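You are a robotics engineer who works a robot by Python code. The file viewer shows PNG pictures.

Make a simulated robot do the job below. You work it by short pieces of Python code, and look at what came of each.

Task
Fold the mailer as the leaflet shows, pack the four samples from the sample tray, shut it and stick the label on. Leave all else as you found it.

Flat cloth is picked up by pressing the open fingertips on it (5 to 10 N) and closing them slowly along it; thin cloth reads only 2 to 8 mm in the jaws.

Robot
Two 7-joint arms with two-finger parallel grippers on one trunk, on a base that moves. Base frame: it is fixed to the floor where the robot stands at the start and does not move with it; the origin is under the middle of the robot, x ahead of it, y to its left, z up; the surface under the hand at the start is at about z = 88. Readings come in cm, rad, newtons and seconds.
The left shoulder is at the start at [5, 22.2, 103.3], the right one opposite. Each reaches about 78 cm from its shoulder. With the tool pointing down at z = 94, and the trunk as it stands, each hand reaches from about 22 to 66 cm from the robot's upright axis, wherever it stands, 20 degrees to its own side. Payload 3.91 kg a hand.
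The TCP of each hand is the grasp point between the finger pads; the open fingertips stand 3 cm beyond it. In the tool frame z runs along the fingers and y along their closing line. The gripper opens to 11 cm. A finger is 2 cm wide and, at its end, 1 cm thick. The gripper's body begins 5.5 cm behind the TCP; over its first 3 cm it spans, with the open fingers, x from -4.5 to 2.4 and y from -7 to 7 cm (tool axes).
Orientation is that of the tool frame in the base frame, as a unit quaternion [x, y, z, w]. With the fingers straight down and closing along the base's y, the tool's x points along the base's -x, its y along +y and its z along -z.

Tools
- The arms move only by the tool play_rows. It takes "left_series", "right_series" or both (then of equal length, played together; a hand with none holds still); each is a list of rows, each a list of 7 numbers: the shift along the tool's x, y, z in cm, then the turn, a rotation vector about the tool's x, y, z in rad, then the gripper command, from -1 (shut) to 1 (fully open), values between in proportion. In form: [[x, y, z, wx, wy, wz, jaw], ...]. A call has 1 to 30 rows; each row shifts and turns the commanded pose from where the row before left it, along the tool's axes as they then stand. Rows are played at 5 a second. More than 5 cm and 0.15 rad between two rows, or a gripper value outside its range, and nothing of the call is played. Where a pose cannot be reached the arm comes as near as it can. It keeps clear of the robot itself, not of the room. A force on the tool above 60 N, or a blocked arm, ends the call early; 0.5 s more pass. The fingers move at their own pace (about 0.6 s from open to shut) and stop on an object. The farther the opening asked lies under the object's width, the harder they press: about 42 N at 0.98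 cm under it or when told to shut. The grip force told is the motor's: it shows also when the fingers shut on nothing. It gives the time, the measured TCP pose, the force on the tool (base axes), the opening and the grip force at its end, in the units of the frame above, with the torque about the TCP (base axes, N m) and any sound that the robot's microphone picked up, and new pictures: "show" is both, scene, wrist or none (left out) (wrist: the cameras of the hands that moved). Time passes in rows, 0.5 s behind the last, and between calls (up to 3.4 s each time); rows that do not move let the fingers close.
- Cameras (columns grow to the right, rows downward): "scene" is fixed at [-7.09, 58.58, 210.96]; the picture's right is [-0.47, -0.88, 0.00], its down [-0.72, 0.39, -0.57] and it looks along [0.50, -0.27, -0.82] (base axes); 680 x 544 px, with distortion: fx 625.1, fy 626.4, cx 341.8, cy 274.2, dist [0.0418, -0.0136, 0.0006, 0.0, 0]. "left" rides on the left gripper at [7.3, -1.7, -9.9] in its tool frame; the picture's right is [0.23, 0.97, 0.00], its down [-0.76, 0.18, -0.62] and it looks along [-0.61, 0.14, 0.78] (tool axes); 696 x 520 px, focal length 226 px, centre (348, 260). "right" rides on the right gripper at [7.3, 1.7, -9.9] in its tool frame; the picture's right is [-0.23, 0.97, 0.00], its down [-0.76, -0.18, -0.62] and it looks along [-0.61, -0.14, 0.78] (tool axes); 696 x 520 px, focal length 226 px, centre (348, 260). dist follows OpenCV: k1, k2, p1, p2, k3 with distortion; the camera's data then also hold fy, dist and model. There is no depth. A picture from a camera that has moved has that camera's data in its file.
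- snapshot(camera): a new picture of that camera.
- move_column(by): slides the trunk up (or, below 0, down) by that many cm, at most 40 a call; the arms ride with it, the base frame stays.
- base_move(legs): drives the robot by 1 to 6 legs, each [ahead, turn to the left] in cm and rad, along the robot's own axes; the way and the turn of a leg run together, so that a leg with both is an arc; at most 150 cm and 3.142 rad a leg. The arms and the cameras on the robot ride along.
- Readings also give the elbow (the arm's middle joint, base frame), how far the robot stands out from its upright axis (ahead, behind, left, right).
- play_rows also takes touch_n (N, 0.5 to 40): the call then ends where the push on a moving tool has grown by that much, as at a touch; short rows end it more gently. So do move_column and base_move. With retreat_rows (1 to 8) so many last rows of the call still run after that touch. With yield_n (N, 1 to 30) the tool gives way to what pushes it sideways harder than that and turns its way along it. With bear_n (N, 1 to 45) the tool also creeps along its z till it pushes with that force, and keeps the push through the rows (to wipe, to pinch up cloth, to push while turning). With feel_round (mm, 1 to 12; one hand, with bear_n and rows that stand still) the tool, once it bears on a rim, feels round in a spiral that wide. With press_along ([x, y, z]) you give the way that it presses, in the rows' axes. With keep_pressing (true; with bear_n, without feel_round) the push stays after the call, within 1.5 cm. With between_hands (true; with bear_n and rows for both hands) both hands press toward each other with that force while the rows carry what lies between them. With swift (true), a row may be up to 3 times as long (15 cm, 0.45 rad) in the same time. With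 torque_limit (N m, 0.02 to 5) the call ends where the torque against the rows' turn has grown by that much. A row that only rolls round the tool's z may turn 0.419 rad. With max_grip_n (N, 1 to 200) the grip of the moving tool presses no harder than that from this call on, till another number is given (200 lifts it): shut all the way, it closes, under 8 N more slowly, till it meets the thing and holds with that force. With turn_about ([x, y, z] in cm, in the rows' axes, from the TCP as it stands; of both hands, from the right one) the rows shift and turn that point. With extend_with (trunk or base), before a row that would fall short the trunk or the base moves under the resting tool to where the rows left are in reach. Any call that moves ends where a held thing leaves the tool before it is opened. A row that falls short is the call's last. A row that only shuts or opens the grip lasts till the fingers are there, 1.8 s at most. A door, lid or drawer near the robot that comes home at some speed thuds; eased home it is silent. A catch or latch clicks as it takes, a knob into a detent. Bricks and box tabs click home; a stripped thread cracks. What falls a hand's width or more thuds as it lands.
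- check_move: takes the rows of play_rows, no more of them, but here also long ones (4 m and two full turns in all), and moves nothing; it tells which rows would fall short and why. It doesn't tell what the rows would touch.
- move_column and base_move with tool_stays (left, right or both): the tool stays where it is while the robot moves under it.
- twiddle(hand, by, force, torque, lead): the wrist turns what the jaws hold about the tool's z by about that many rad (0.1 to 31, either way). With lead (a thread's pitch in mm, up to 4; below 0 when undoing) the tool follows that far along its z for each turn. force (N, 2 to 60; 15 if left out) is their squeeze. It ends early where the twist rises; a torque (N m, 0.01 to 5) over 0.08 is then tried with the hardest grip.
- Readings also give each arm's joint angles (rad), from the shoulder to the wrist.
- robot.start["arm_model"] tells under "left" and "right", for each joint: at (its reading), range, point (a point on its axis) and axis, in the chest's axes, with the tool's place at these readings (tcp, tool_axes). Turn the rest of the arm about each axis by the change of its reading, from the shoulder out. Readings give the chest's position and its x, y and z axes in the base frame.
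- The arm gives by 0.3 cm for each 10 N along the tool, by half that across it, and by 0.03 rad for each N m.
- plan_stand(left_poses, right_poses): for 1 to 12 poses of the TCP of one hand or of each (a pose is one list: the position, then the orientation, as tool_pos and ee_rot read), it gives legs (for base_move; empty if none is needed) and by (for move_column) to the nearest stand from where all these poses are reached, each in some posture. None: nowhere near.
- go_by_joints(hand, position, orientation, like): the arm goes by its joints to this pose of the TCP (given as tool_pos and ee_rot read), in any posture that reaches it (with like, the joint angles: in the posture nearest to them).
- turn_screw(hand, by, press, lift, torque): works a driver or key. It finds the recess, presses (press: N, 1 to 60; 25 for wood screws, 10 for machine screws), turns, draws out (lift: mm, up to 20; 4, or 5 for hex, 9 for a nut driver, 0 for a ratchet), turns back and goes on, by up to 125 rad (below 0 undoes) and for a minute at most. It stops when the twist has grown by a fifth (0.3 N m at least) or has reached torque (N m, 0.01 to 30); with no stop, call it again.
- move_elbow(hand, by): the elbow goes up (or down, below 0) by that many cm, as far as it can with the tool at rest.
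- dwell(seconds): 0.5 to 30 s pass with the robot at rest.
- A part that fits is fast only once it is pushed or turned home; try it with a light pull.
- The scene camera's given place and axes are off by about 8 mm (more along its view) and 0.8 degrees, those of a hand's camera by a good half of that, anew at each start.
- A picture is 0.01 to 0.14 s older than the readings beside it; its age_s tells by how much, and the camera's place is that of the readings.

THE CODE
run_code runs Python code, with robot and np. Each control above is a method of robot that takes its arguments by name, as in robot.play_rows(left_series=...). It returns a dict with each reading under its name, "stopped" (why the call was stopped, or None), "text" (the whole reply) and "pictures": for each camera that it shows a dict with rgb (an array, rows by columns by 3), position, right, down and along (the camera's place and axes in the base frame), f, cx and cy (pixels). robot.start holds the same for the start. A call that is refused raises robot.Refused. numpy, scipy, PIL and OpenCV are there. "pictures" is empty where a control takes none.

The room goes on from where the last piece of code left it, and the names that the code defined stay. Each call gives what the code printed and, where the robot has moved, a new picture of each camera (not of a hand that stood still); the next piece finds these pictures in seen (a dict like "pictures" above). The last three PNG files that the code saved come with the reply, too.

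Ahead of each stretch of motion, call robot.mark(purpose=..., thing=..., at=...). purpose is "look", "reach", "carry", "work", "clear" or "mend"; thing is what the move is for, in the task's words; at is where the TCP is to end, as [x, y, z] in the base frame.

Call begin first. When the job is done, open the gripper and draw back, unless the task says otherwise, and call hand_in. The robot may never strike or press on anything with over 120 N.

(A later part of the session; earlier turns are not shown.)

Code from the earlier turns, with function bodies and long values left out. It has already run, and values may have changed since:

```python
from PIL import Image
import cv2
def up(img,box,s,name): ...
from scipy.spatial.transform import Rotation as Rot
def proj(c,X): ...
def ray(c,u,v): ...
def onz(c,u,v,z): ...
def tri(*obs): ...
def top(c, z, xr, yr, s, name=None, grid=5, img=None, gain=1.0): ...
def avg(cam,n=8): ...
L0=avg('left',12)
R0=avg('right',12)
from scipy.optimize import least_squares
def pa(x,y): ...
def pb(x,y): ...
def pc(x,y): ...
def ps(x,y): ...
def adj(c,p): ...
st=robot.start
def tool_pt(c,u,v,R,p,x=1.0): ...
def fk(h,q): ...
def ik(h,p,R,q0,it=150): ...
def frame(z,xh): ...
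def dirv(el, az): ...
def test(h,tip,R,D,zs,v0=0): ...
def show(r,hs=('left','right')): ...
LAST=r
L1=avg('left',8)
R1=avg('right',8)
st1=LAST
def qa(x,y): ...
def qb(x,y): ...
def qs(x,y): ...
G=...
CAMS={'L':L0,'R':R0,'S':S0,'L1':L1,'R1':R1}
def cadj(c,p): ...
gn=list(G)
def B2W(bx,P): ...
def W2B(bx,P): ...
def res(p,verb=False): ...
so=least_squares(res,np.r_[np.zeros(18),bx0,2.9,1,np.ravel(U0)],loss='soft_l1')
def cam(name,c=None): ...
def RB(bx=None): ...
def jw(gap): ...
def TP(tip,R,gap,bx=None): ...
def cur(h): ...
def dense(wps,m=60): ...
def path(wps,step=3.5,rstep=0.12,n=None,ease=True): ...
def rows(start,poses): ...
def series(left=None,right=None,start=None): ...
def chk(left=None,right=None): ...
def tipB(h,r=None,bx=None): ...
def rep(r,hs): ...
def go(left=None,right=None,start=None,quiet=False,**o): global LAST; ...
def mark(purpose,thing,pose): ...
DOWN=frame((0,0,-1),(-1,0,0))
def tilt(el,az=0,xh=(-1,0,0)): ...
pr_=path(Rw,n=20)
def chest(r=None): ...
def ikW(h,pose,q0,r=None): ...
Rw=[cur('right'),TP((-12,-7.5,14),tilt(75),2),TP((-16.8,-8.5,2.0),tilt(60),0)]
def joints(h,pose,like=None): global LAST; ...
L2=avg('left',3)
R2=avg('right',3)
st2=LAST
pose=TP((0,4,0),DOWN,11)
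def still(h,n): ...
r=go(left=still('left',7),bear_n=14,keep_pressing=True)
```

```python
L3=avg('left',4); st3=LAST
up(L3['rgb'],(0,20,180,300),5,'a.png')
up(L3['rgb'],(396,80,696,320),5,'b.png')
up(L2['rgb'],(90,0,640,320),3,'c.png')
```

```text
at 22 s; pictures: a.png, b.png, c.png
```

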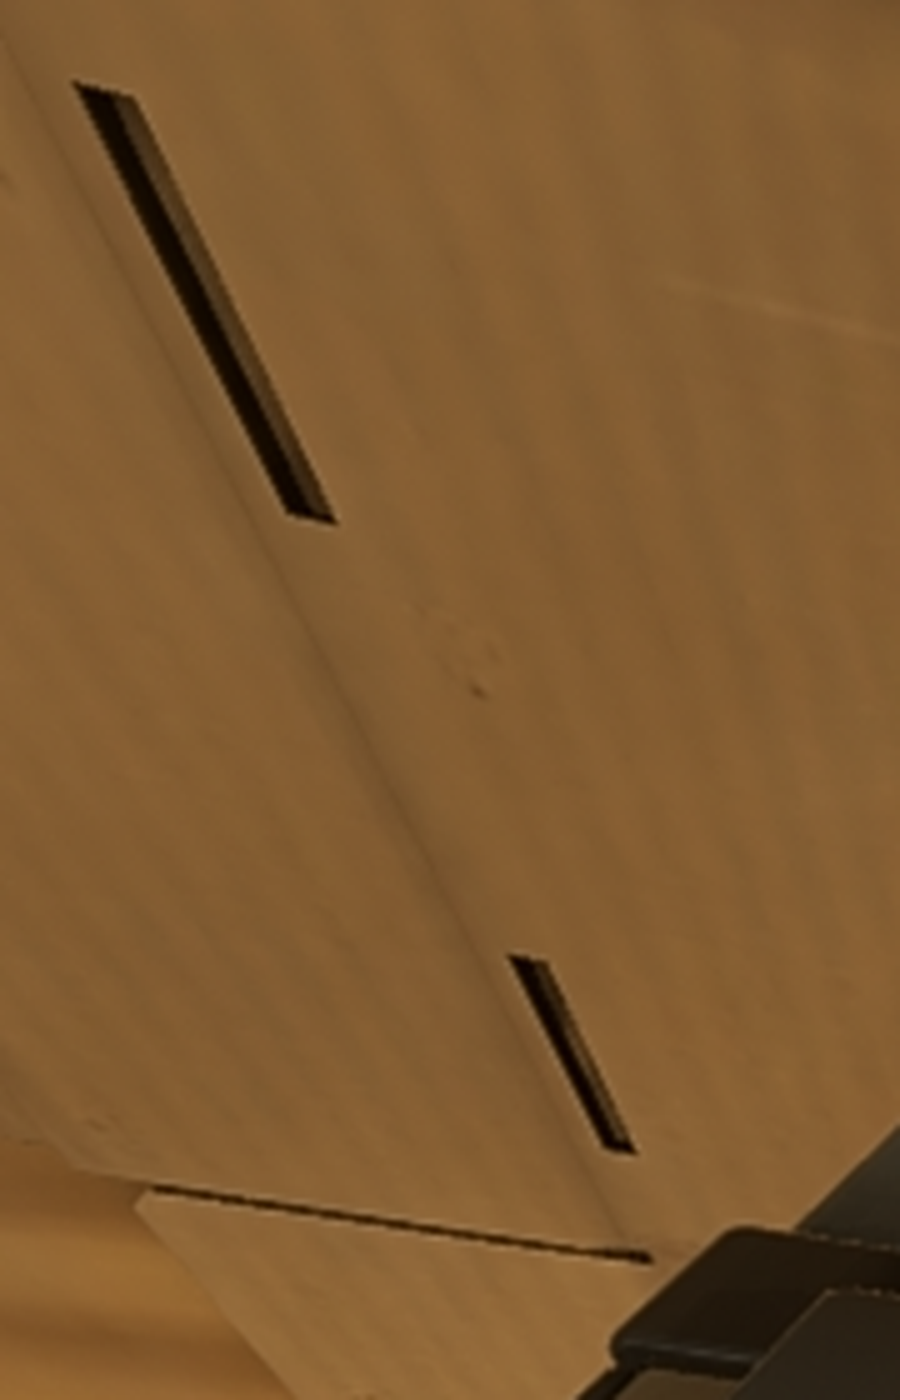

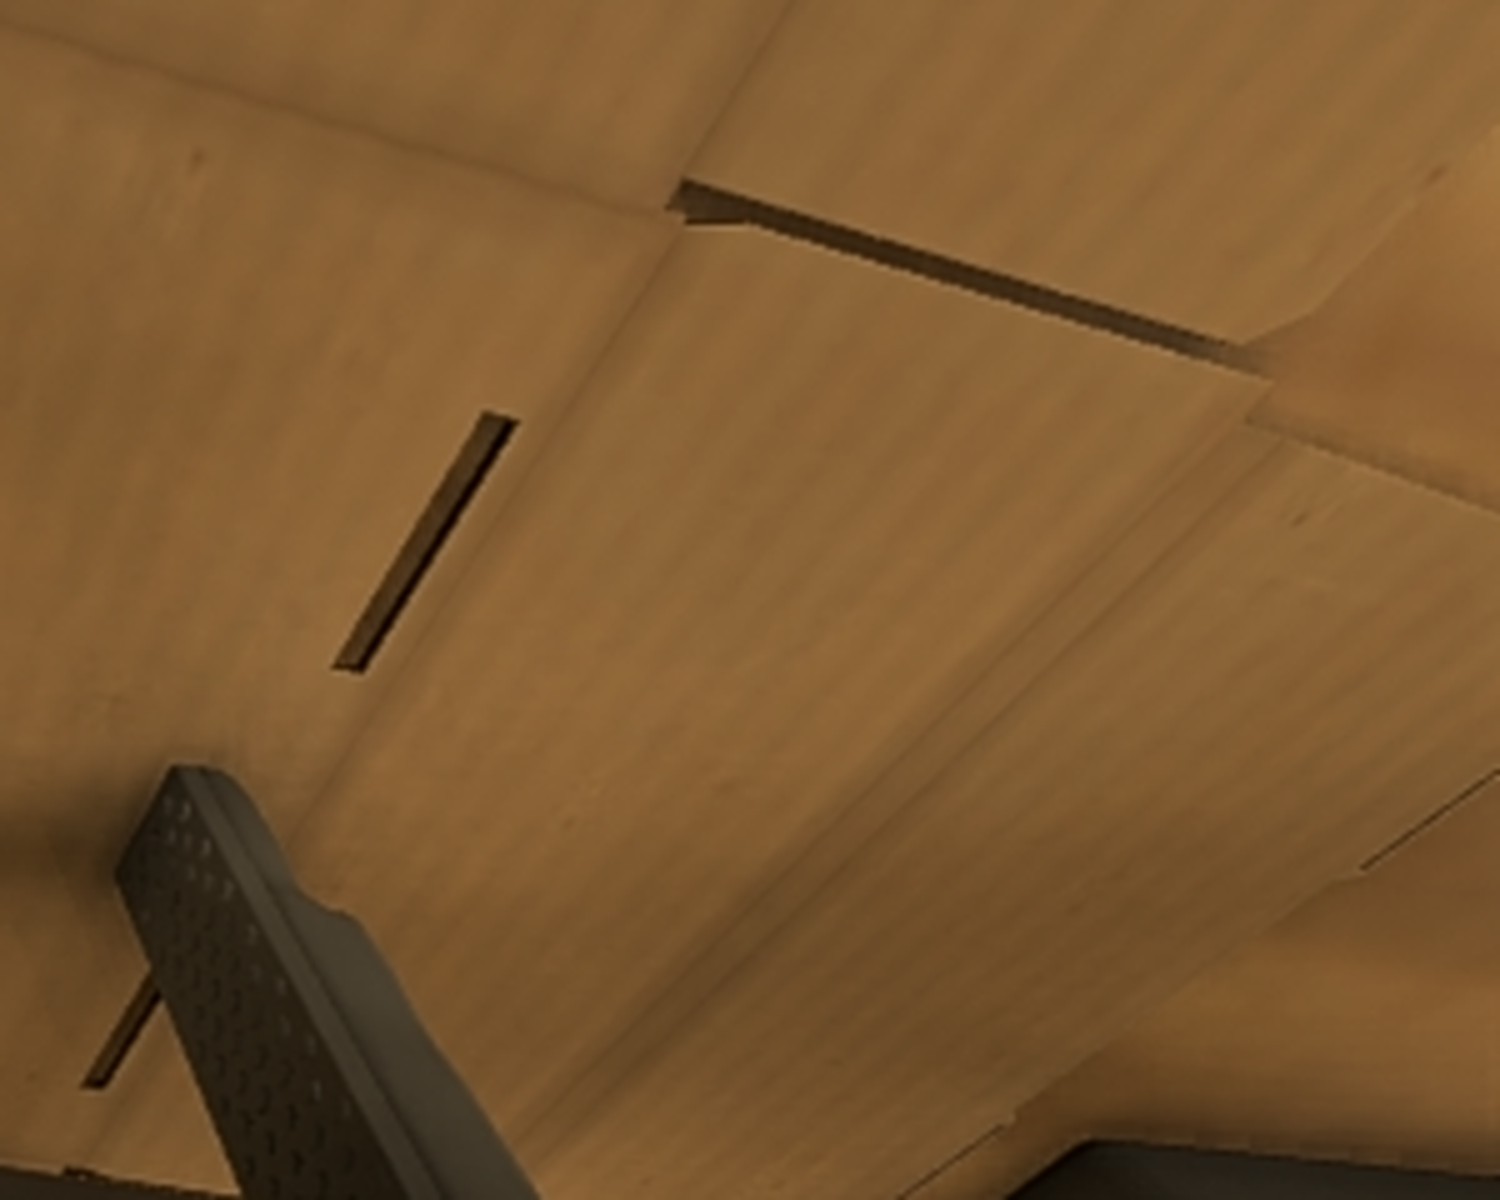

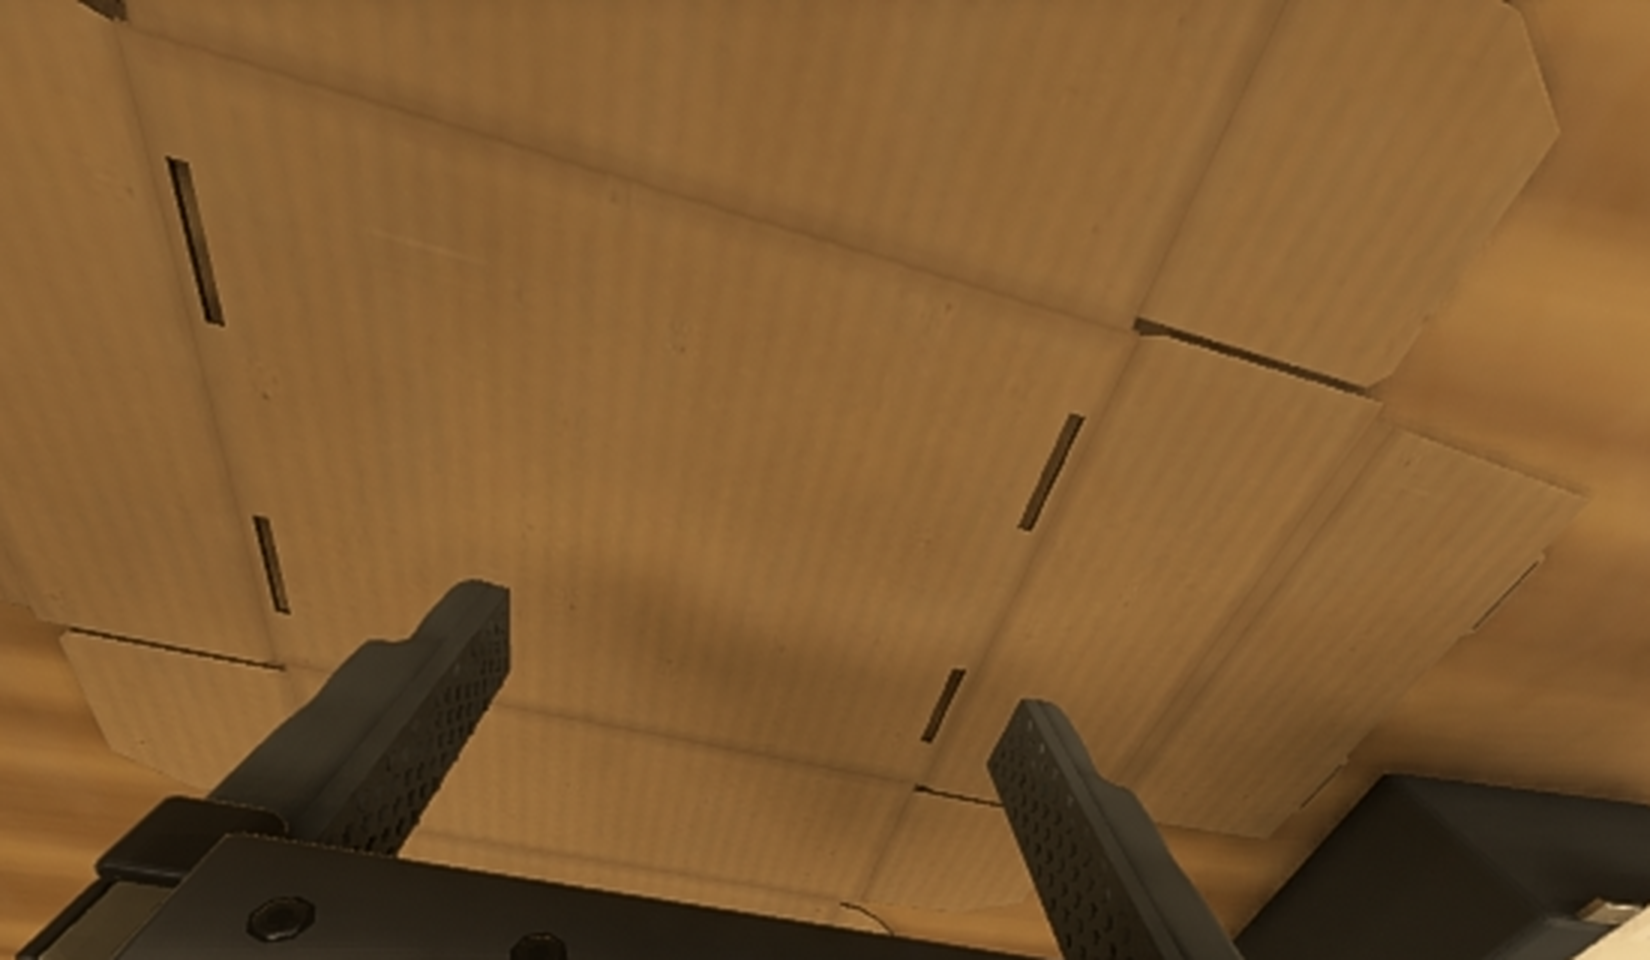

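```python
def ta(x,y): return ('L3',x/5,20+y/5)
def tb(x,y): return ('L3',396+x/5,80+y/5)
def tc(x,y): return ('L2',90+x/3,y/3)
def td(x,y): return ('R2',180+x/4,130+y/4)
add={'s1f':{-1:[ta(104,89),tc(177,159)],1:[tb(502,416),tc(1077,415)]},
's1b':{-1:[ta(313,519),tc(215,323)],1:[tb(347,670),tc(1024,529)]},
's2f':{-1:[ta(527,958),tc(260,517)],1:[tc(959,670)]},
's2b':{-1:[ta(620,1151),tc(283,612)],1:[tb(92,1087),tc(926,742)]},
'ear2':{1:[tc(1560,132)],-1:[td(224,497)]},'ear1':{1:[tc(1520,10)],-1:[td(296,453)]},
'innF':{1:[tc(1587,493)],-1:[td(112,629)]},'innB':{1:[tc(1270,837)]},
'strip1':{1:[tb(1246,421),tc(1372,417)]},'strip2':{1:[tb(1288,435),tc(1402,430)]},
'wing0':{1:[tc(842,904),td(1236,607)]},'notch':{-1:[td(1076,272)],1:[td(1215,240)]},
'baseF':{1:[tb(686,224),tc(1140,335)],-1:[tc(122,25)]}}
for n in add:
    for sg in add[n]: G[n][sg]=G[n][sg]+add[n][sg]
CAMS.update(L2=L2,L3=L3,R2=R2)
res0=res
def res2(p): return np.r_[res0(p),(p[20]-88.44)/0.03]
so=least_squares(res2,so.x,loss='soft_l1')
print(so.cost,len(so.fun)); print(so.x[:18].reshape(3,6)*[1,1,1,57.3,57.3,57.3]); print(so.x[18:24],np.degrees(so.x[21])); res(so.x,True)
for n,u in zip(gn,so.x[24:].reshape(-1,2)): print(n,u)
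CP={'left':so.x[0:6].copy(),'right':so.x[6:12].copy(),'scene':so.x[12:18].copy()}
BX=so.x[18:22].copy(); BX[2]=88.44
def bp(c,u,v,z=0): return W2B(BX,onz(c,u,v,BX[2]+z))
c=cam('left',L3)
for q in [(668,207),(683,178),(686,224),(745,222),(1272,380),(1246,421),(1238,345),(1312,312),(1366,872),(1335,880),(1015,1120)]: print(q,bp(c,*tb(*q)[1:]))
for q in [(73,81),(135,97),(289,514),(338,524)]: print(q,bp(c,*ta(*q)[1:]))
c=cam('right',R2)
print('shelf',[ [np.round(W2B(BX,onz(c,u,v,z))) for u,v in((143,150),(480,2),(492,130),(228,213))] for z in (20,30,40)])
print('foot',W2B(BX,onz(c,110,55,0)))
print(tipB('left'),tipB('right'),W2B(BX,LAST['chest position']))
```

```text
146.09973160318225 350
[[ 0.14  0.23 -0.34  0.16 -0.08 -0.11]
 [ 0.44 -0.26  0.41  0.07 -0.75  0.1 ]
 [ 0.21  0.34 -1.97 -0.02  0.53 -0.33]]
[47.57 34.22 88.45  0.22  2.6   0.94] 12.46055375299888
L [0.16 0.1 ]
L [-0.04  0.73]
L [-1.27 -0.85]
L [-1.81  1.34]
R [-2.83  1.18]
R [-2.57  0.61]
R [2.07 0.09]
R [1.49 0.05]
ear1 [-14.55  16.25]
ear2 [-13.27  18.75]
frontT [-15.04  11.56]
notch [-15.04   1.1 ]
innF [-7.2  26.84]
innB [ 6.87 26.93]
baseF [-7.76 11.76]
baseB [ 7.76 11.66]
s1f [-5.71 11.2 ]
s1b [-2.53 11.21]
s2f [ 2.43 11.18]
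s2b [ 5.56 11.2 ]
wing0 [15.11 10.77]
wing1 [26.86 17.05]
tuck0 [30.   10.24]
strip1 [-7.51 19.17]
strip2 [-7.44 19.97]
(668, 207) [-7.82 11.64  0.  ]
(683, 178) [-8.07 11.61  0.  ]
(686, 224) [-7.74 11.92  0.  ]
(745, 222) [-7.88 12.49  0.  ]
(1272, 380) [-7.88 19.18  0.  ]
(1246, 421) [-7.48 19.34  0.  ]
(1238, 345) [-8.07 18.46  0.  ]
(1312, 312) [-8.5  18.89  0.  ]
(1366, 872) [-2.88 27.43  0.  ]
(1335, 880) [-2.67 27.15  0.  ]
(1015, 1120) [ 2.75 27.36  0.  ]
(73, 81) [ -5.72 -11.41   0.  ]
(135, 97) [ -5.73 -10.97   0.  ]
(289, 514) [ -2.54 -11.4    0.  ]
(338, 524) [ -2.55 -10.97   0.  ]
shelf [[array([ 17., -85., -68.]), array([  7.,  29., -68.]), array([ 50.,  47., -68.]), array([ 61., -84., -68.])], [array([ 11., -75., -58.]), array([  2.,  25., -58.]), array([ 39.,  40., -58.]), array([ 49., -74., -58.])], [array([  5., -65., -48.]), array([ -2.,  20., -48.]), array([ 29.,  33., -48.]), array([ 38., -64., -48.])]]
foot [ -1.39 -80.08 -88.44]
[0.05 3.92 0.  ] [-16.96  -8.41   1.66] [-47.45  -0.21  31.92]
at 22 s; pictures: none, as the robot has not moved
```

```python
so2=least_squares(res0,so.x,loss='soft_l1')
print(so2.cost); print(so2.x[:18].reshape(3,6)*[1,1,1,57.3,57.3,57.3]); print(so2.x[18:24],np.degrees(so2.x[21])); res0(so2.x,True)
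for n,u in zip(gn,so2.x[24:].reshape(-1,2)): print(n,u)
# per-view mean residuals
def byview(p):
    cp={'L':p[0:6],'R':p[6:12],'S':p[12:18]}; cs={k:cadj(c,cp[k[0]]) for k,c in CAMS.items()}
    E={k:[] for k in CAMS}
    for n,(u_,v_) in zip(gn,p[24:].reshape(-1,2)):
        for sg,ob in G[n].items():
            for k,u,v in ob: E[k].append(proj(cs[k],B2W(p[18:22],[u_,sg*v_,0]))-[u,v])
    for k in E: print(k,len(E[k]),np.mean(E[k],0),np.std(E[k],0))
byview(so.x); byview(so2.x)
for c,s_,h in((L0,st,'left'),(L1,st1,'left'),(L2,st2,'left'),(L3,st3,'left'),(R0,st,'right'),(R1,st1,'right'),(R2,st2,'right')):
    R=Rot.from_quat(s_[h+'_ee_rot']).as_matrix(); print(h,R.T@(c['position']-np.array(s_[h+'_tool_pos'])))
```

```text
145.86112791196905
[[ 0.13  0.27 -0.39  0.17 -0.07 -0.11]
 [ 0.44 -0.19  0.37  0.1  -0.75  0.09]
 [ 0.2   0.31 -2.02 -0.01  0.53 -0.34]]
[47.58 34.21 88.51  0.22  2.51  0.94] 12.467058805999597
L [0.1 0.2]
L [-0.1   0.87]
L [-1.11 -0.69]
L [-1.68  1.51]
R [-2.56  0.94]
R [-2.32  0.47]
R [ 1.9  -0.07]
R [ 1.36 -0.02]
ear1 [-14.55  16.25]
ear2 [-13.27  18.75]
frontT [-15.04  11.56]
notch [-15.04   1.11]
innF [-7.2  26.84]
innB [ 6.87 26.93]
baseF [-7.76 11.76]
baseB [ 7.76 11.66]
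s1f [-5.71 11.21]
s1b [-2.53 11.21]
s2f [ 2.43 11.18]
s2b [ 5.56 11.2 ]
wing0 [15.1  10.77]
wing1 [26.85 17.05]
tuck0 [29.99 10.24]
strip1 [-7.51 19.17]
strip2 [-7.44 19.97]
L 22 [0.43 0.37] [0.45 0.34]
R 16 [0.12 0.08] [0.61 0.83]
S 28 [-0.01 -0.06] [0.45 0.6 ]
L1 23 [-0.22 -0.12] [0.5  0.39]
R1 34 [-0.07  0.03] [0.31 0.34]
L2 17 [ 0.33 -0.14] [0.68 0.56]
L3 10 [-0.62 -0.17] [0.75 0.59]
R2 6 [-0.74 -0.3 ] [2.21 0.43]
L 22 [0.43 0.37] [0.46 0.34]
R 16 [0.12 0.07] [0.62 0.83]
S 28 [-0.01 -0.06] [0.44 0.6 ]
L1 23 [-0.22 -0.12] [0.5  0.38]
R1 34 [-0.07  0.04] [0.32 0.34]
L2 17 [ 0.33 -0.14] [0.67 0.55]
L3 10 [-0.63 -0.19] [0.76 0.59]
R2 6 [-0.7  -0.23] [2.24 0.43]
left [ 7.39 -1.68 -9.91]
left [ 7.31 -1.83 -9.96]
left [ 7.25 -1.66 -9.84]
left [ 7.34 -1.59 -9.76]
right [  7.31   1.71 -10.09]
right [ 7.27  1.89 -9.98]
right [  7.11   1.7  -10.  ]
at 22 s; pictures: none, as the robot has not moved
```

```python
A_=7.78; B_=11.72; H_=7.25
R60=tilt(60)
def fw(phi,rho,v=-8.5):
    f=np.radians(phi); C=np.array([-A_-rho*np.cos(f)-0.15*np.sin(f),v,rho*np.sin(f)-0.15*np.cos(f)])
    return TP(C+R60[:,0],R60,0)
w=[cur('right'),TP((-16.7,-8.5,-1.5),R60,0),TP((-15.9,-8.5,-2.7),R60,0),TP((-14.95,-8.5,-2.4),R60,0)]+[fw(p,r_) for p,r_ in((-5,6.3),(10,6.2),(25,6.1),(40,5.9),(55,5.7),(70,5.6),(85,5.6),(100,5.6),(112,5.6))]
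p=path(w,step=1.1); p=p+[p[-1]]*5
mark('work','front wall of the mailer',p[-1]); chk(None,p)
r=go(right=p)
print(r['left_contact_force'],tipB('left'))
```

```text
24 rows: every row is in reach
t 27.3 stopped: None
  right tipB [-6.77 -8.55  4.78] z [ 0.5   0.   -0.87] x [-0.87 -0.   -0.5 ] F_B [-2.99  0.35  1.  ] gap 0.0 g 32.6 q [ 1.72  0.49 -2.03  2.22 -2.24  1.3  -1.25]
  extra {'left_mean force': [2.05, 0.01, 14.18], 'left_still pressing with': 14, 'right_mean force': [-3.46, -0.45, 1.75], "right joints allow a turn about the tool's z of": [5.061, -2.269]}
[2.5, 0.2, 13.4] [ 0.2   3.8  -0.12]
at 27 s; pictures: scene, right
```

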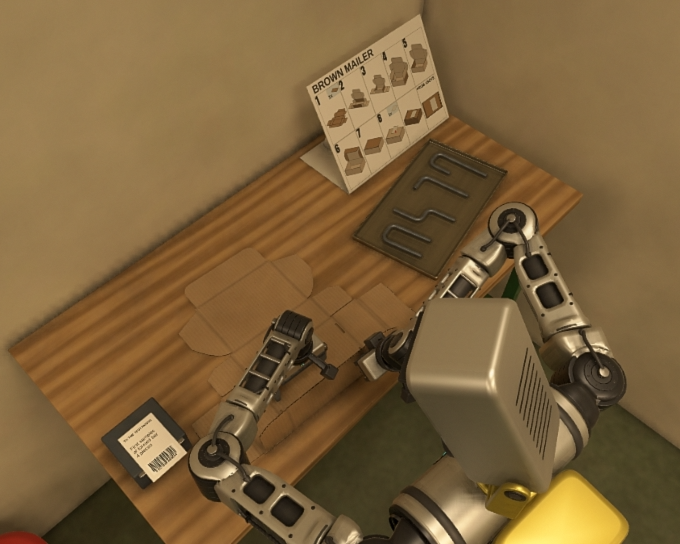

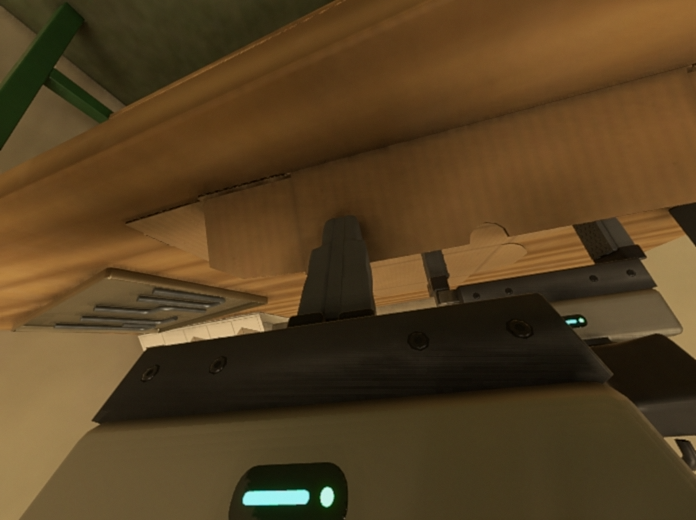

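```python
c=cam('right',R1)
print([tuple(bp(c,*qa(*q)[1:])[:2].round(2)) for q in [(1003,871),(1040,874),(1075,890),(1110,918),(1140,955),(1141,1030),(1030,1086),(1020,1098),(1024,1165),(1008,1182),(720,1234),(700,1222)]])
L4=avg('left',2); R4=avg('right',2)
w=[cur('right'),fw(100,5.6),fw(85,5.6),fw(68,5.7)]
p=path(w,step=1.4); p=p+[p[-1]]*3
mark('clear','front wall of the mailer',p[-1])
r=go(right=p)
L5=avg('left',2); R5=avg('right',2)
Image.fromarray(np.hstack([L4['rgb'],L5['rgb']])).save('a.png')
```

```text
[(np.float64(15.1), np.float64(10.76)), (np.float64(15.72), np.float64(12.49)), (np.float64(17.04), np.float64(14.1)), (np.float64(19.09), np.float64(15.71)), (np.float64(21.71), np.float64(17.11)), (np.float64(26.63), np.float64(17.04)), (np.float64(29.11), np.float64(10.9)), (np.float64(29.86), np.float64(10.28)), (np.float64(35.16), np.float64(10.05)), (np.float64(36.34), np.float64(8.99)), (np.float64(36.49), np.float64(-9.03)), (np.float64(35.14), np.float64(-9.98))]
t 29.6 stopped: None
  right tipB [-10.83  -8.62   4.55] z [ 0.5  -0.01 -0.87] x [-0.87  0.   -0.5 ] F_B [ 0.59 -0.13 -0.1 ] gap 0.0 g 32.7 q [ 1.7   0.46 -2.04  2.34 -2.29  1.4  -1.12]
  extra {'left_mean force': [1.45, 0.29, 14.65], 'left_still pressing with': 14, 'right_mean force': [-0.27, 0.34, 0.02], "right joints allow a turn about the tool's z of": [4.887, -2.443]}
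at 30 s; pictures: scene, right, a.png
```

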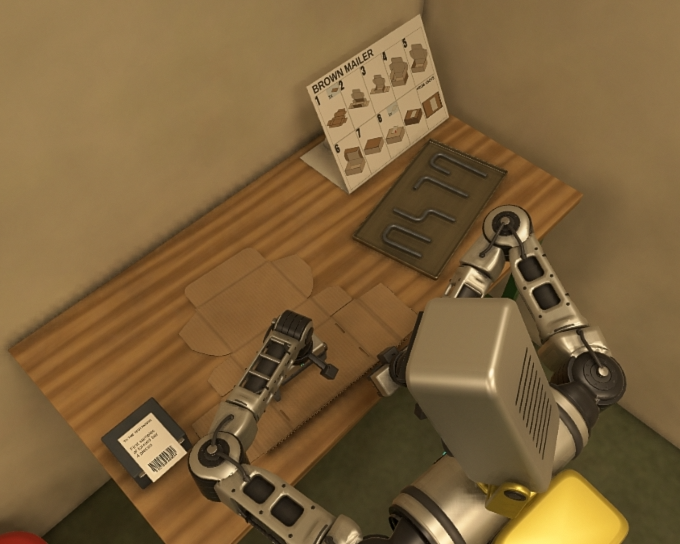

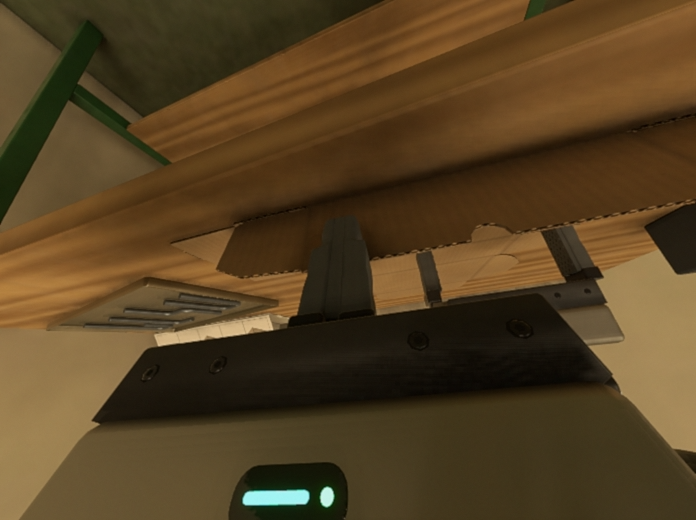

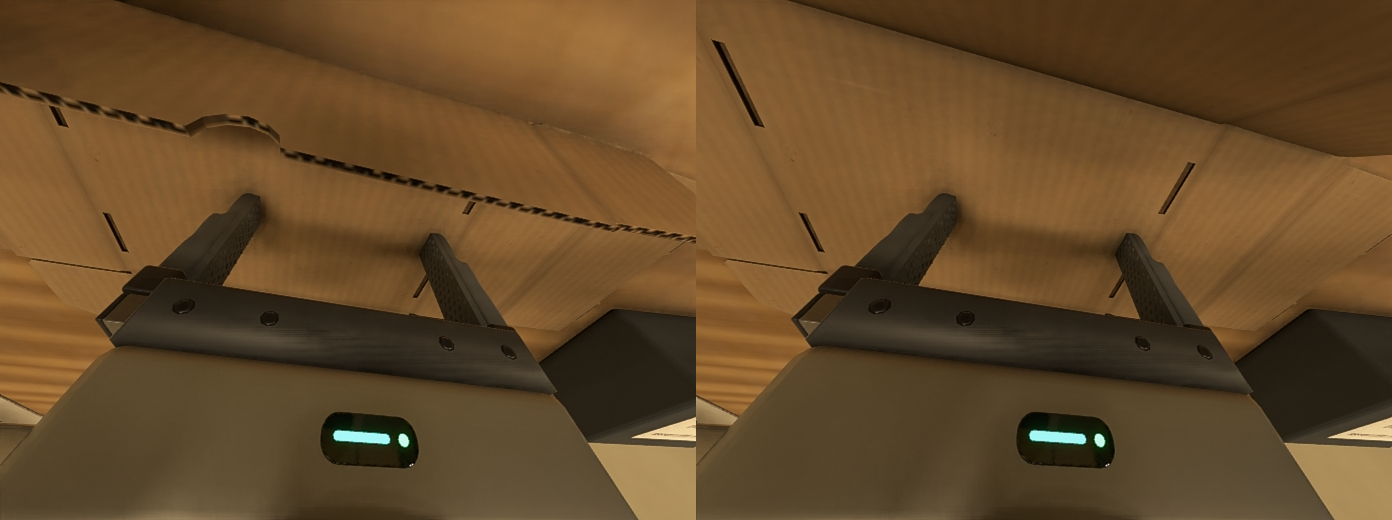

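```python
ANG=dict(front=0,back=0,lid=0,tuck=0,earFL=0,earFR=0,earBL=0,earBR=0,outL=0,outR=0,stripL=0,stripR=0,innL=0,innR=0,wingL=0,wingR=0)
PAN={}  # name: parent, hinge point, outward dir, polygon (flat coords)
PAN['base']=(None,None,None,[(-A_,-11.85),(-A_,11.85),(A_,11.85),(A_,-11.85)])
notch=[(-15.04+1.1*np.sin(t),-1.1*np.cos(t)) for t in np.linspace(0,np.pi,7)]
PAN['front']=('base',(-A_,0),(-1,0),[(-A_,-11.58),(-15.04,-11.58)]+notch+[(-15.04,11.58),(-A_,11.58)])
PAN['back']=('base',(A_,0),(1,0),[(A_,-11.58),(15.08,-11.58),(15.08,11.58),(A_,11.58)])
PAN['lid']=('back',(15.08,0),(1,0),[(15.08,-10.77),(30.0,-10.77),(30.0,10.77),(15.08,10.77)])
PAN['tuck']=('lid',(30.0,0),(1,0),[(30,-10.25),(35.2,-10.05),(36.1,-9.7),(36.5,-9.0),(36.5,9.0),(36.1,9.7),(35.2,10.05),(30,10.25)])
for s,S in((1,'L'),(-1,'R')):
    for f,Fn,par in((-1,'F','front'),(1,'B','back')):
        PAN['ear'+Fn+S]=(par,(0,s*11.58),(0,s),[(f*u,s*v) for u,v in[(8.06,11.58),(8.06,18.4),(8.5,18.8),(13.27,18.75),(14.55,16.25),(14.85,11.58)]])
    PAN['out'+S]=('base',(0,s*11.85),(0,s),[(u,s*v) for u,v in[(-7.75,11.85),(-7.87,12.4),(-7.87,19.17),(7.87,19.17),(7.87,12.4),(7.75,11.85)]])
    PAN['strip'+S]=('out'+S,(0,s*19.17),(0,s),[(u,s*v) for u,v in[(-7.47,19.17),(-7.44,19.97),(7.44,19.97),(7.47,19.17)]])
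    PAN['inn'+S]=('strip'+S,(0,s*19.97),(0,s),[(u,s*v) for u,v in[(-7.44,19.97),(-7.05,26.9),(-5.45,26.9),(-5.3,27.15),(-2.85,27.15),(-2.7,26.9),(2.7,26.9),(2.85,27.15),(5.3,27.15),(5.45,26.9),(7.05,26.9),(7.44,19.97)]])
    PAN['wing'+S]=('lid',(0,s*10.77),(0,s),[(u,s*v) for u,v in[(15.15,10.77),(15.72,12.49),(17.04,14.1),(19.09,15.71),(21.71,17.07),(26.8,17.05),(29.2,10.77)]])
def xf(name,ang):
    par,hp,od,_=PAN[name]
    if par is None: return np.eye(3),np.zeros(3)
    R,t=xf(par,ang); hp=np.r_[hp,-0.08]; ax=np.cross(np.r_[od,0],[0,0,1])
    Q=Rot.from_rotvec(ax*np.radians(ang[name])).as_matrix()
    return R@Q,R@(hp-Q@hp)+t
def PT(name,uv,ang=None,z=-0.08):
    R,t=xf(name,ang or ANG); uv=np.atleast_2d(np.array(uv,float)); P=np.c_[uv,np.full(len(uv),z)]@R.T+t
    return P[0] if len(P)==1 else P
SLOTS=[[(a*u,s*v) for u,v in[(2.5,10.97),(2.5,11.4),(5.65,11.4),(5.65,10.97)]] for a in(1,-1) for s in(1,-1)]
def overlay(c,ang=None,bx=None,box=None,s=2,name=None,gain=1.25,only=None,draw=True):
    ang=ang or ANG; bx=BX if bx is None else bx; box=box or (0,0,c['rgb'].shape[1],c['rgb'].shape[0])
    im=np.array(Image.fromarray(c['rgb']).crop(box).resize(((box[2]-box[0])*s,(box[3]-box[1])*s),Image.LANCZOS))
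    im=np.clip(im*gain,0,255).astype(np.uint8).copy()
    L=[(n,PAN[n][3]) for n in PAN]+[('base',q) for q in SLOTS]
    for n,poly in (L if draw else []):
        if only and not any(n.startswith(o) for o in only): continue
        P=PT(n,poly,ang); P=np.vstack([P,P[:1]])
        col=(0,255,255) if n[:3] in('ear','win','inn') else (0,255,0) if n!='base' else (255,255,255)
        for a,b in zip(P[:-1],P[1:]):
            m=max(2,int(np.linalg.norm(b-a)*3)); uv=(proj(c,B2W(bx,np.linspace(a,b,m)))-box[:2])*s
            for x,y in uv:
                if 0<=x<im.shape[1] and 0<=y<im.shape[0]: cv2.circle(im,(int(x),int(y)),1,col,-1)
    if name: Image.fromarray(im).save(name)
    return im
def fit(obs,free,ang=None,bx=None,pose=False,verb=True):
    "obs: (camera,u,v,panel,(flat u,v))"
    ang=dict(ang or ANG); bx=(BX if bx is None else bx).copy()
    def un(p):
        a=dict(ang); a.update(zip(free,p)); b=bx.copy()
        if pose: b[[0,1,3]]+=p[len(free):]*[1,1,0.01]
        return a,b
    def f(p):
        a,b=un(p); return np.concatenate([proj(c,B2W(b,PT(n,q,a)))-[u,v] for c,u,v,n,q in obs])
    so=least_squares(f,np.r_[[ang[k] for k in free],np.zeros(3 if pose else 0)],loss='soft_l1'); a,b=un(so.x)
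    if verb: print({k:round(a[k],1) for k in free},b,'deg %.2f'%np.degrees(b[3]),'res',so.fun.reshape(-1,2).round(1).tolist())
    return a,b
a,_=fit([(cam('left',L4),189,132,'front',(-15.04,-1.1)),(cam('left',L4),282,151,'front',(-15.04,1.1))],['front'],dict(ANG,front=110))
a,_=fit([(cam('right',R5),470,242,'front',(-15.04,-1.1)),(cam('right',R5),515,233,'front',(-15.04,1.1))],['front'],dict(ANG,front=80))
ANG=a
overlay(cam('right',R5),box=(150,100,696,330),s=3,name='a.png')
overlay(cam('left',L5),box=(0,0,696,340),s=2,name='b.png')
overlay(cam('scene'),box=(170,235,430,485),s=4,name='c.png')
```

```text
{'front': np.float64(108.9)} [47.57 34.22 88.44  0.22] deg 12.46 res [[9.0, -2.4], [5.5, 0.9]]
{'front': np.float64(73.2)} [47.57 34.22 88.44  0.22] deg 12.46 res [[4.8, -0.3], [0.7, 1.4]]
at 30 s; pictures: a.png, b.png, c.png
```

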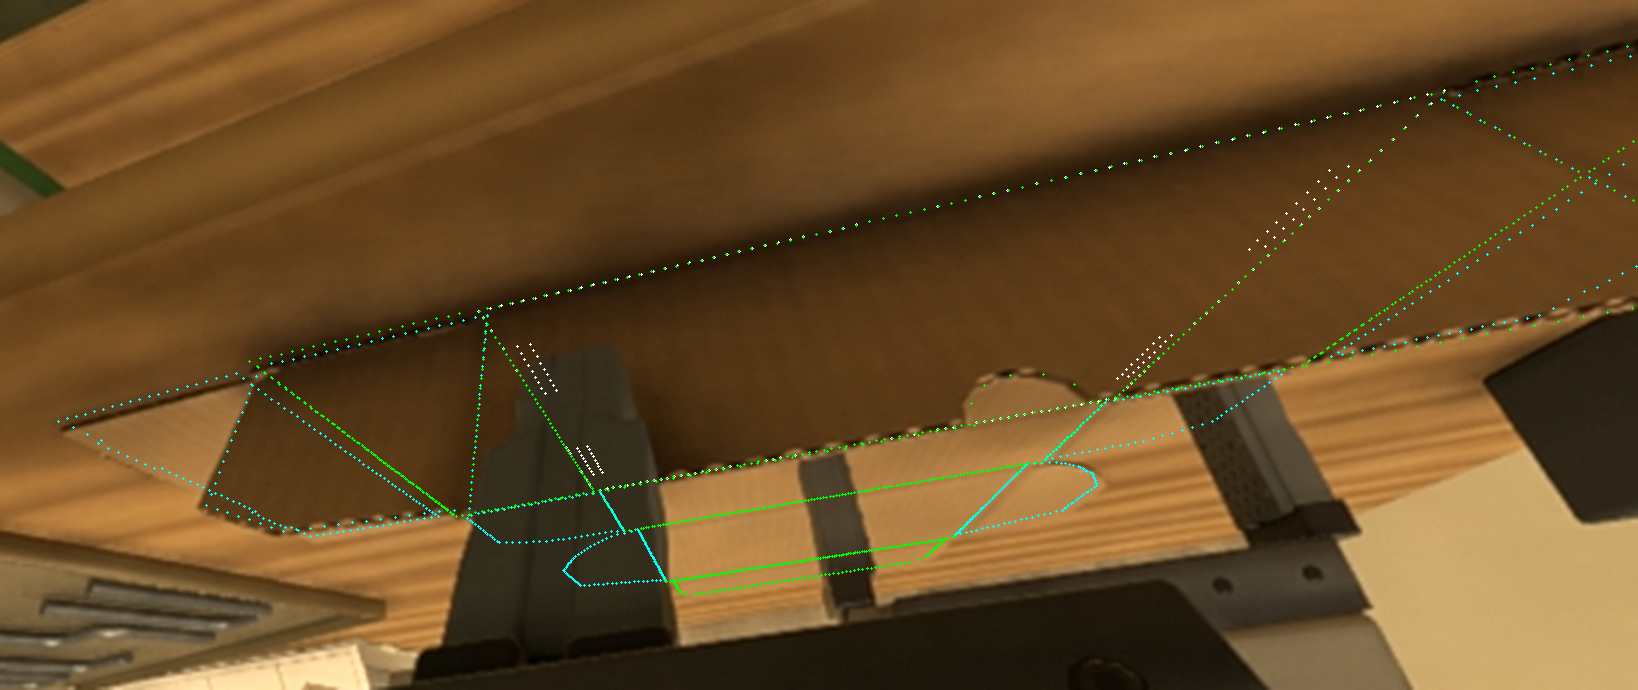

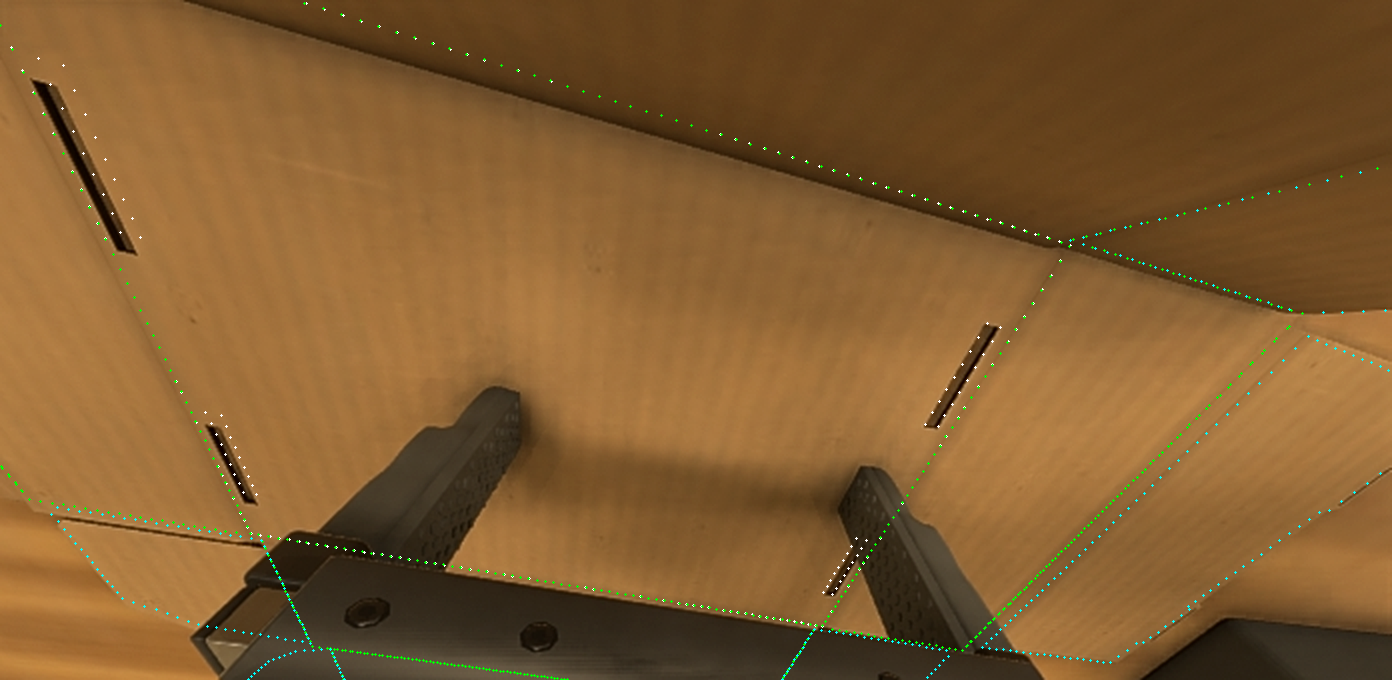

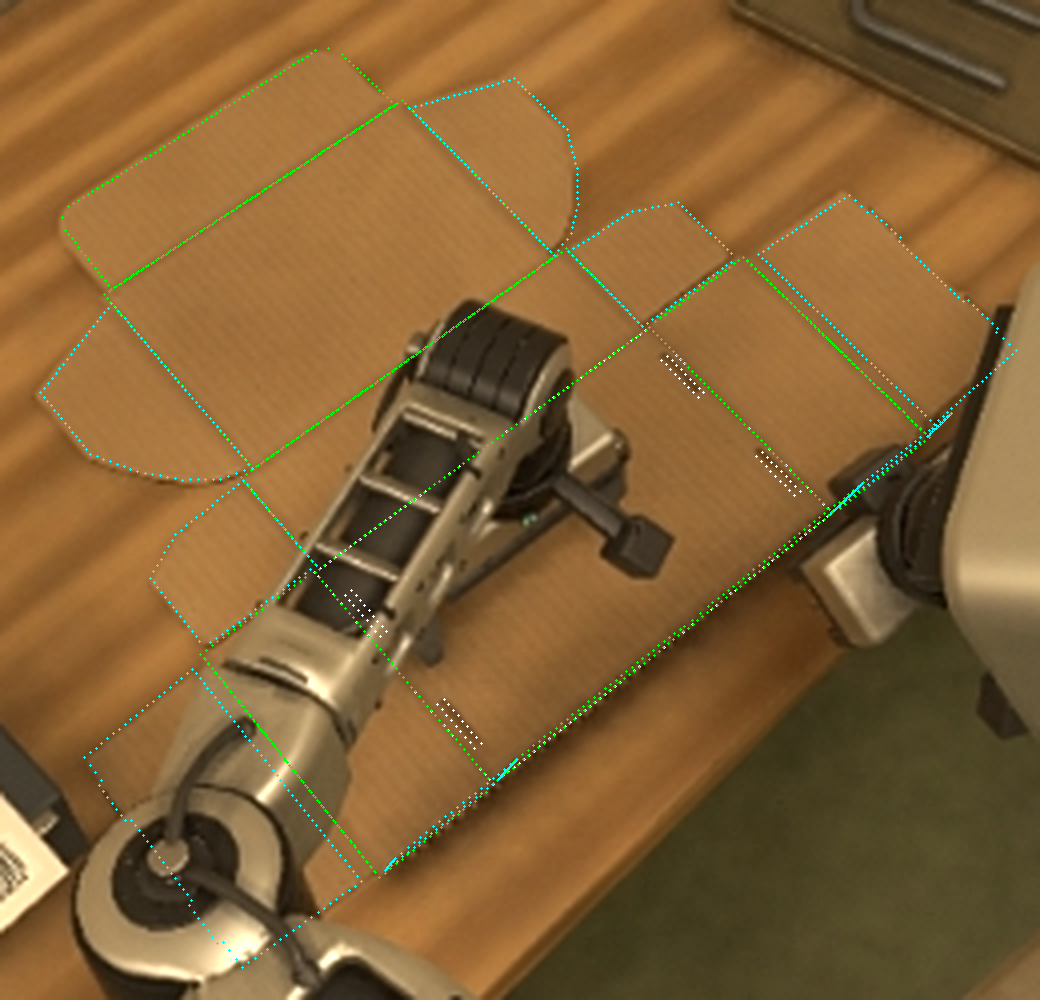

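```python
c=cam('left',L5)
obs=[(c,44/2,82/2,'base',(-5.65,-11.19)),(c,128/2,252/2,'base',(-2.5,-11.19)),(c,212/2,426/2,'base',(2.5,-11.19)),(c,250/2,502/2,'base',(5.65,-11.19)),(c,993/2,326/2,'base',(-5.65,11.19)),(c,931/2,427/2,'base',(-2.5,11.19)),(c,829/2,594/2,'base',(5.65,11.19))]
_,BX=fit(obs,[],pose=True)
mark('work','base panel of the mailer (hold it down)',cur('left'))
go(left=still('left',3),bear_n=30,keep_pressing=True)
w=[cur('right')]+[fw(p,5.6) for p in (85,100,115,128)]
p=path(w,step=1.4); p=p+[p[-1]]*3
mark('work','front wall of the mailer',p[-1])
r=go(right=p); L6=avg('left',1)
w=[cur('right')]+[fw(p,5.6) for p in (112,96,78)]
p=path(w,step=1.6)
mark('clear','front wall of the mailer',p[-1])
r=go(right=p); R7=avg('right',2); L7=avg('left',2)
overlay(cam('left',L6),dict(ANG,front=126),box=(0,0,696,340),s=2,name='a.png',only=['front','earF','base'])
overlay(cam('right',R7),dict(ANG,front=90),box=(150,100,696,330),s=3,name='b.png',only=['front','earF'])
overlay(cam('left',L7),dict(ANG,front=90),box=(0,0,696,340),s=2,name='c.png',only=['front','earF','base'])
```

```text
{} [47.82 34.09 88.44  0.23] deg 13.34 res [[1.8, 0.3], [0.4, -1.3], [0.8, -1.0], [0.5, -0.5], [-4.0, -0.9], [-2.8, -1.0], [-1.6, -0.2]]
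t 30.4 stopped: None
  left tipB [ 0.05  3.98 -0.13] z [ 0.01 -0.   -1.  ] x [-1.    0.01 -0.01] F_B [-1.15  2.53 30.2 ] gap 11.0 g 0.0 q [ 1.35  0.32 -1.6   1.42  1.38 -1.45  1.13]
  extra {'left_mean force': [-0.82, 1.94, 25.02], 'left_still pressing with': 30, 'right_mean force': [-0.17, 0.04, -0.03], "left joints allow a turn about the tool's z of": [4.014, -1.92]}
t 32.5 stopped: None
  right tipB [-5.45 -8.27  4.26] z [ 0.5  -0.   -0.87] x [-0.87  0.   -0.5 ] F_B [-2.54 -0.32  2.4 ] gap 0.0 g 32.1 q [ 1.7   0.49 -2.03  2.15 -2.24  1.26 -1.32]
  extra {'left_mean force': [-0.72, 2.37, 29.66], 'left_still pressing with': 30, 'right_mean force': [-2.92, -0.47, 3.12], "right joints allow a turn about the tool's z of": [5.061, -2.094]}
t 34.5 stopped: None
  right tipB [-9.54 -8.68  4.71] z [ 0.5   0.   -0.86] x [-0.86 -0.   -0.5 ] F_B [ 0.71 -0.89  0.5 ] gap 0.0 g 32.4 q [ 1.72  0.49 -2.05  2.31 -2.27  1.33 -1.2 ]
  extra {'left_still pressing with': 30, "right joints allow a turn about the tool's z of": [5.061, -2.269]}
at 35 s; pictures: scene, right, a.png, b.png, c.png
```

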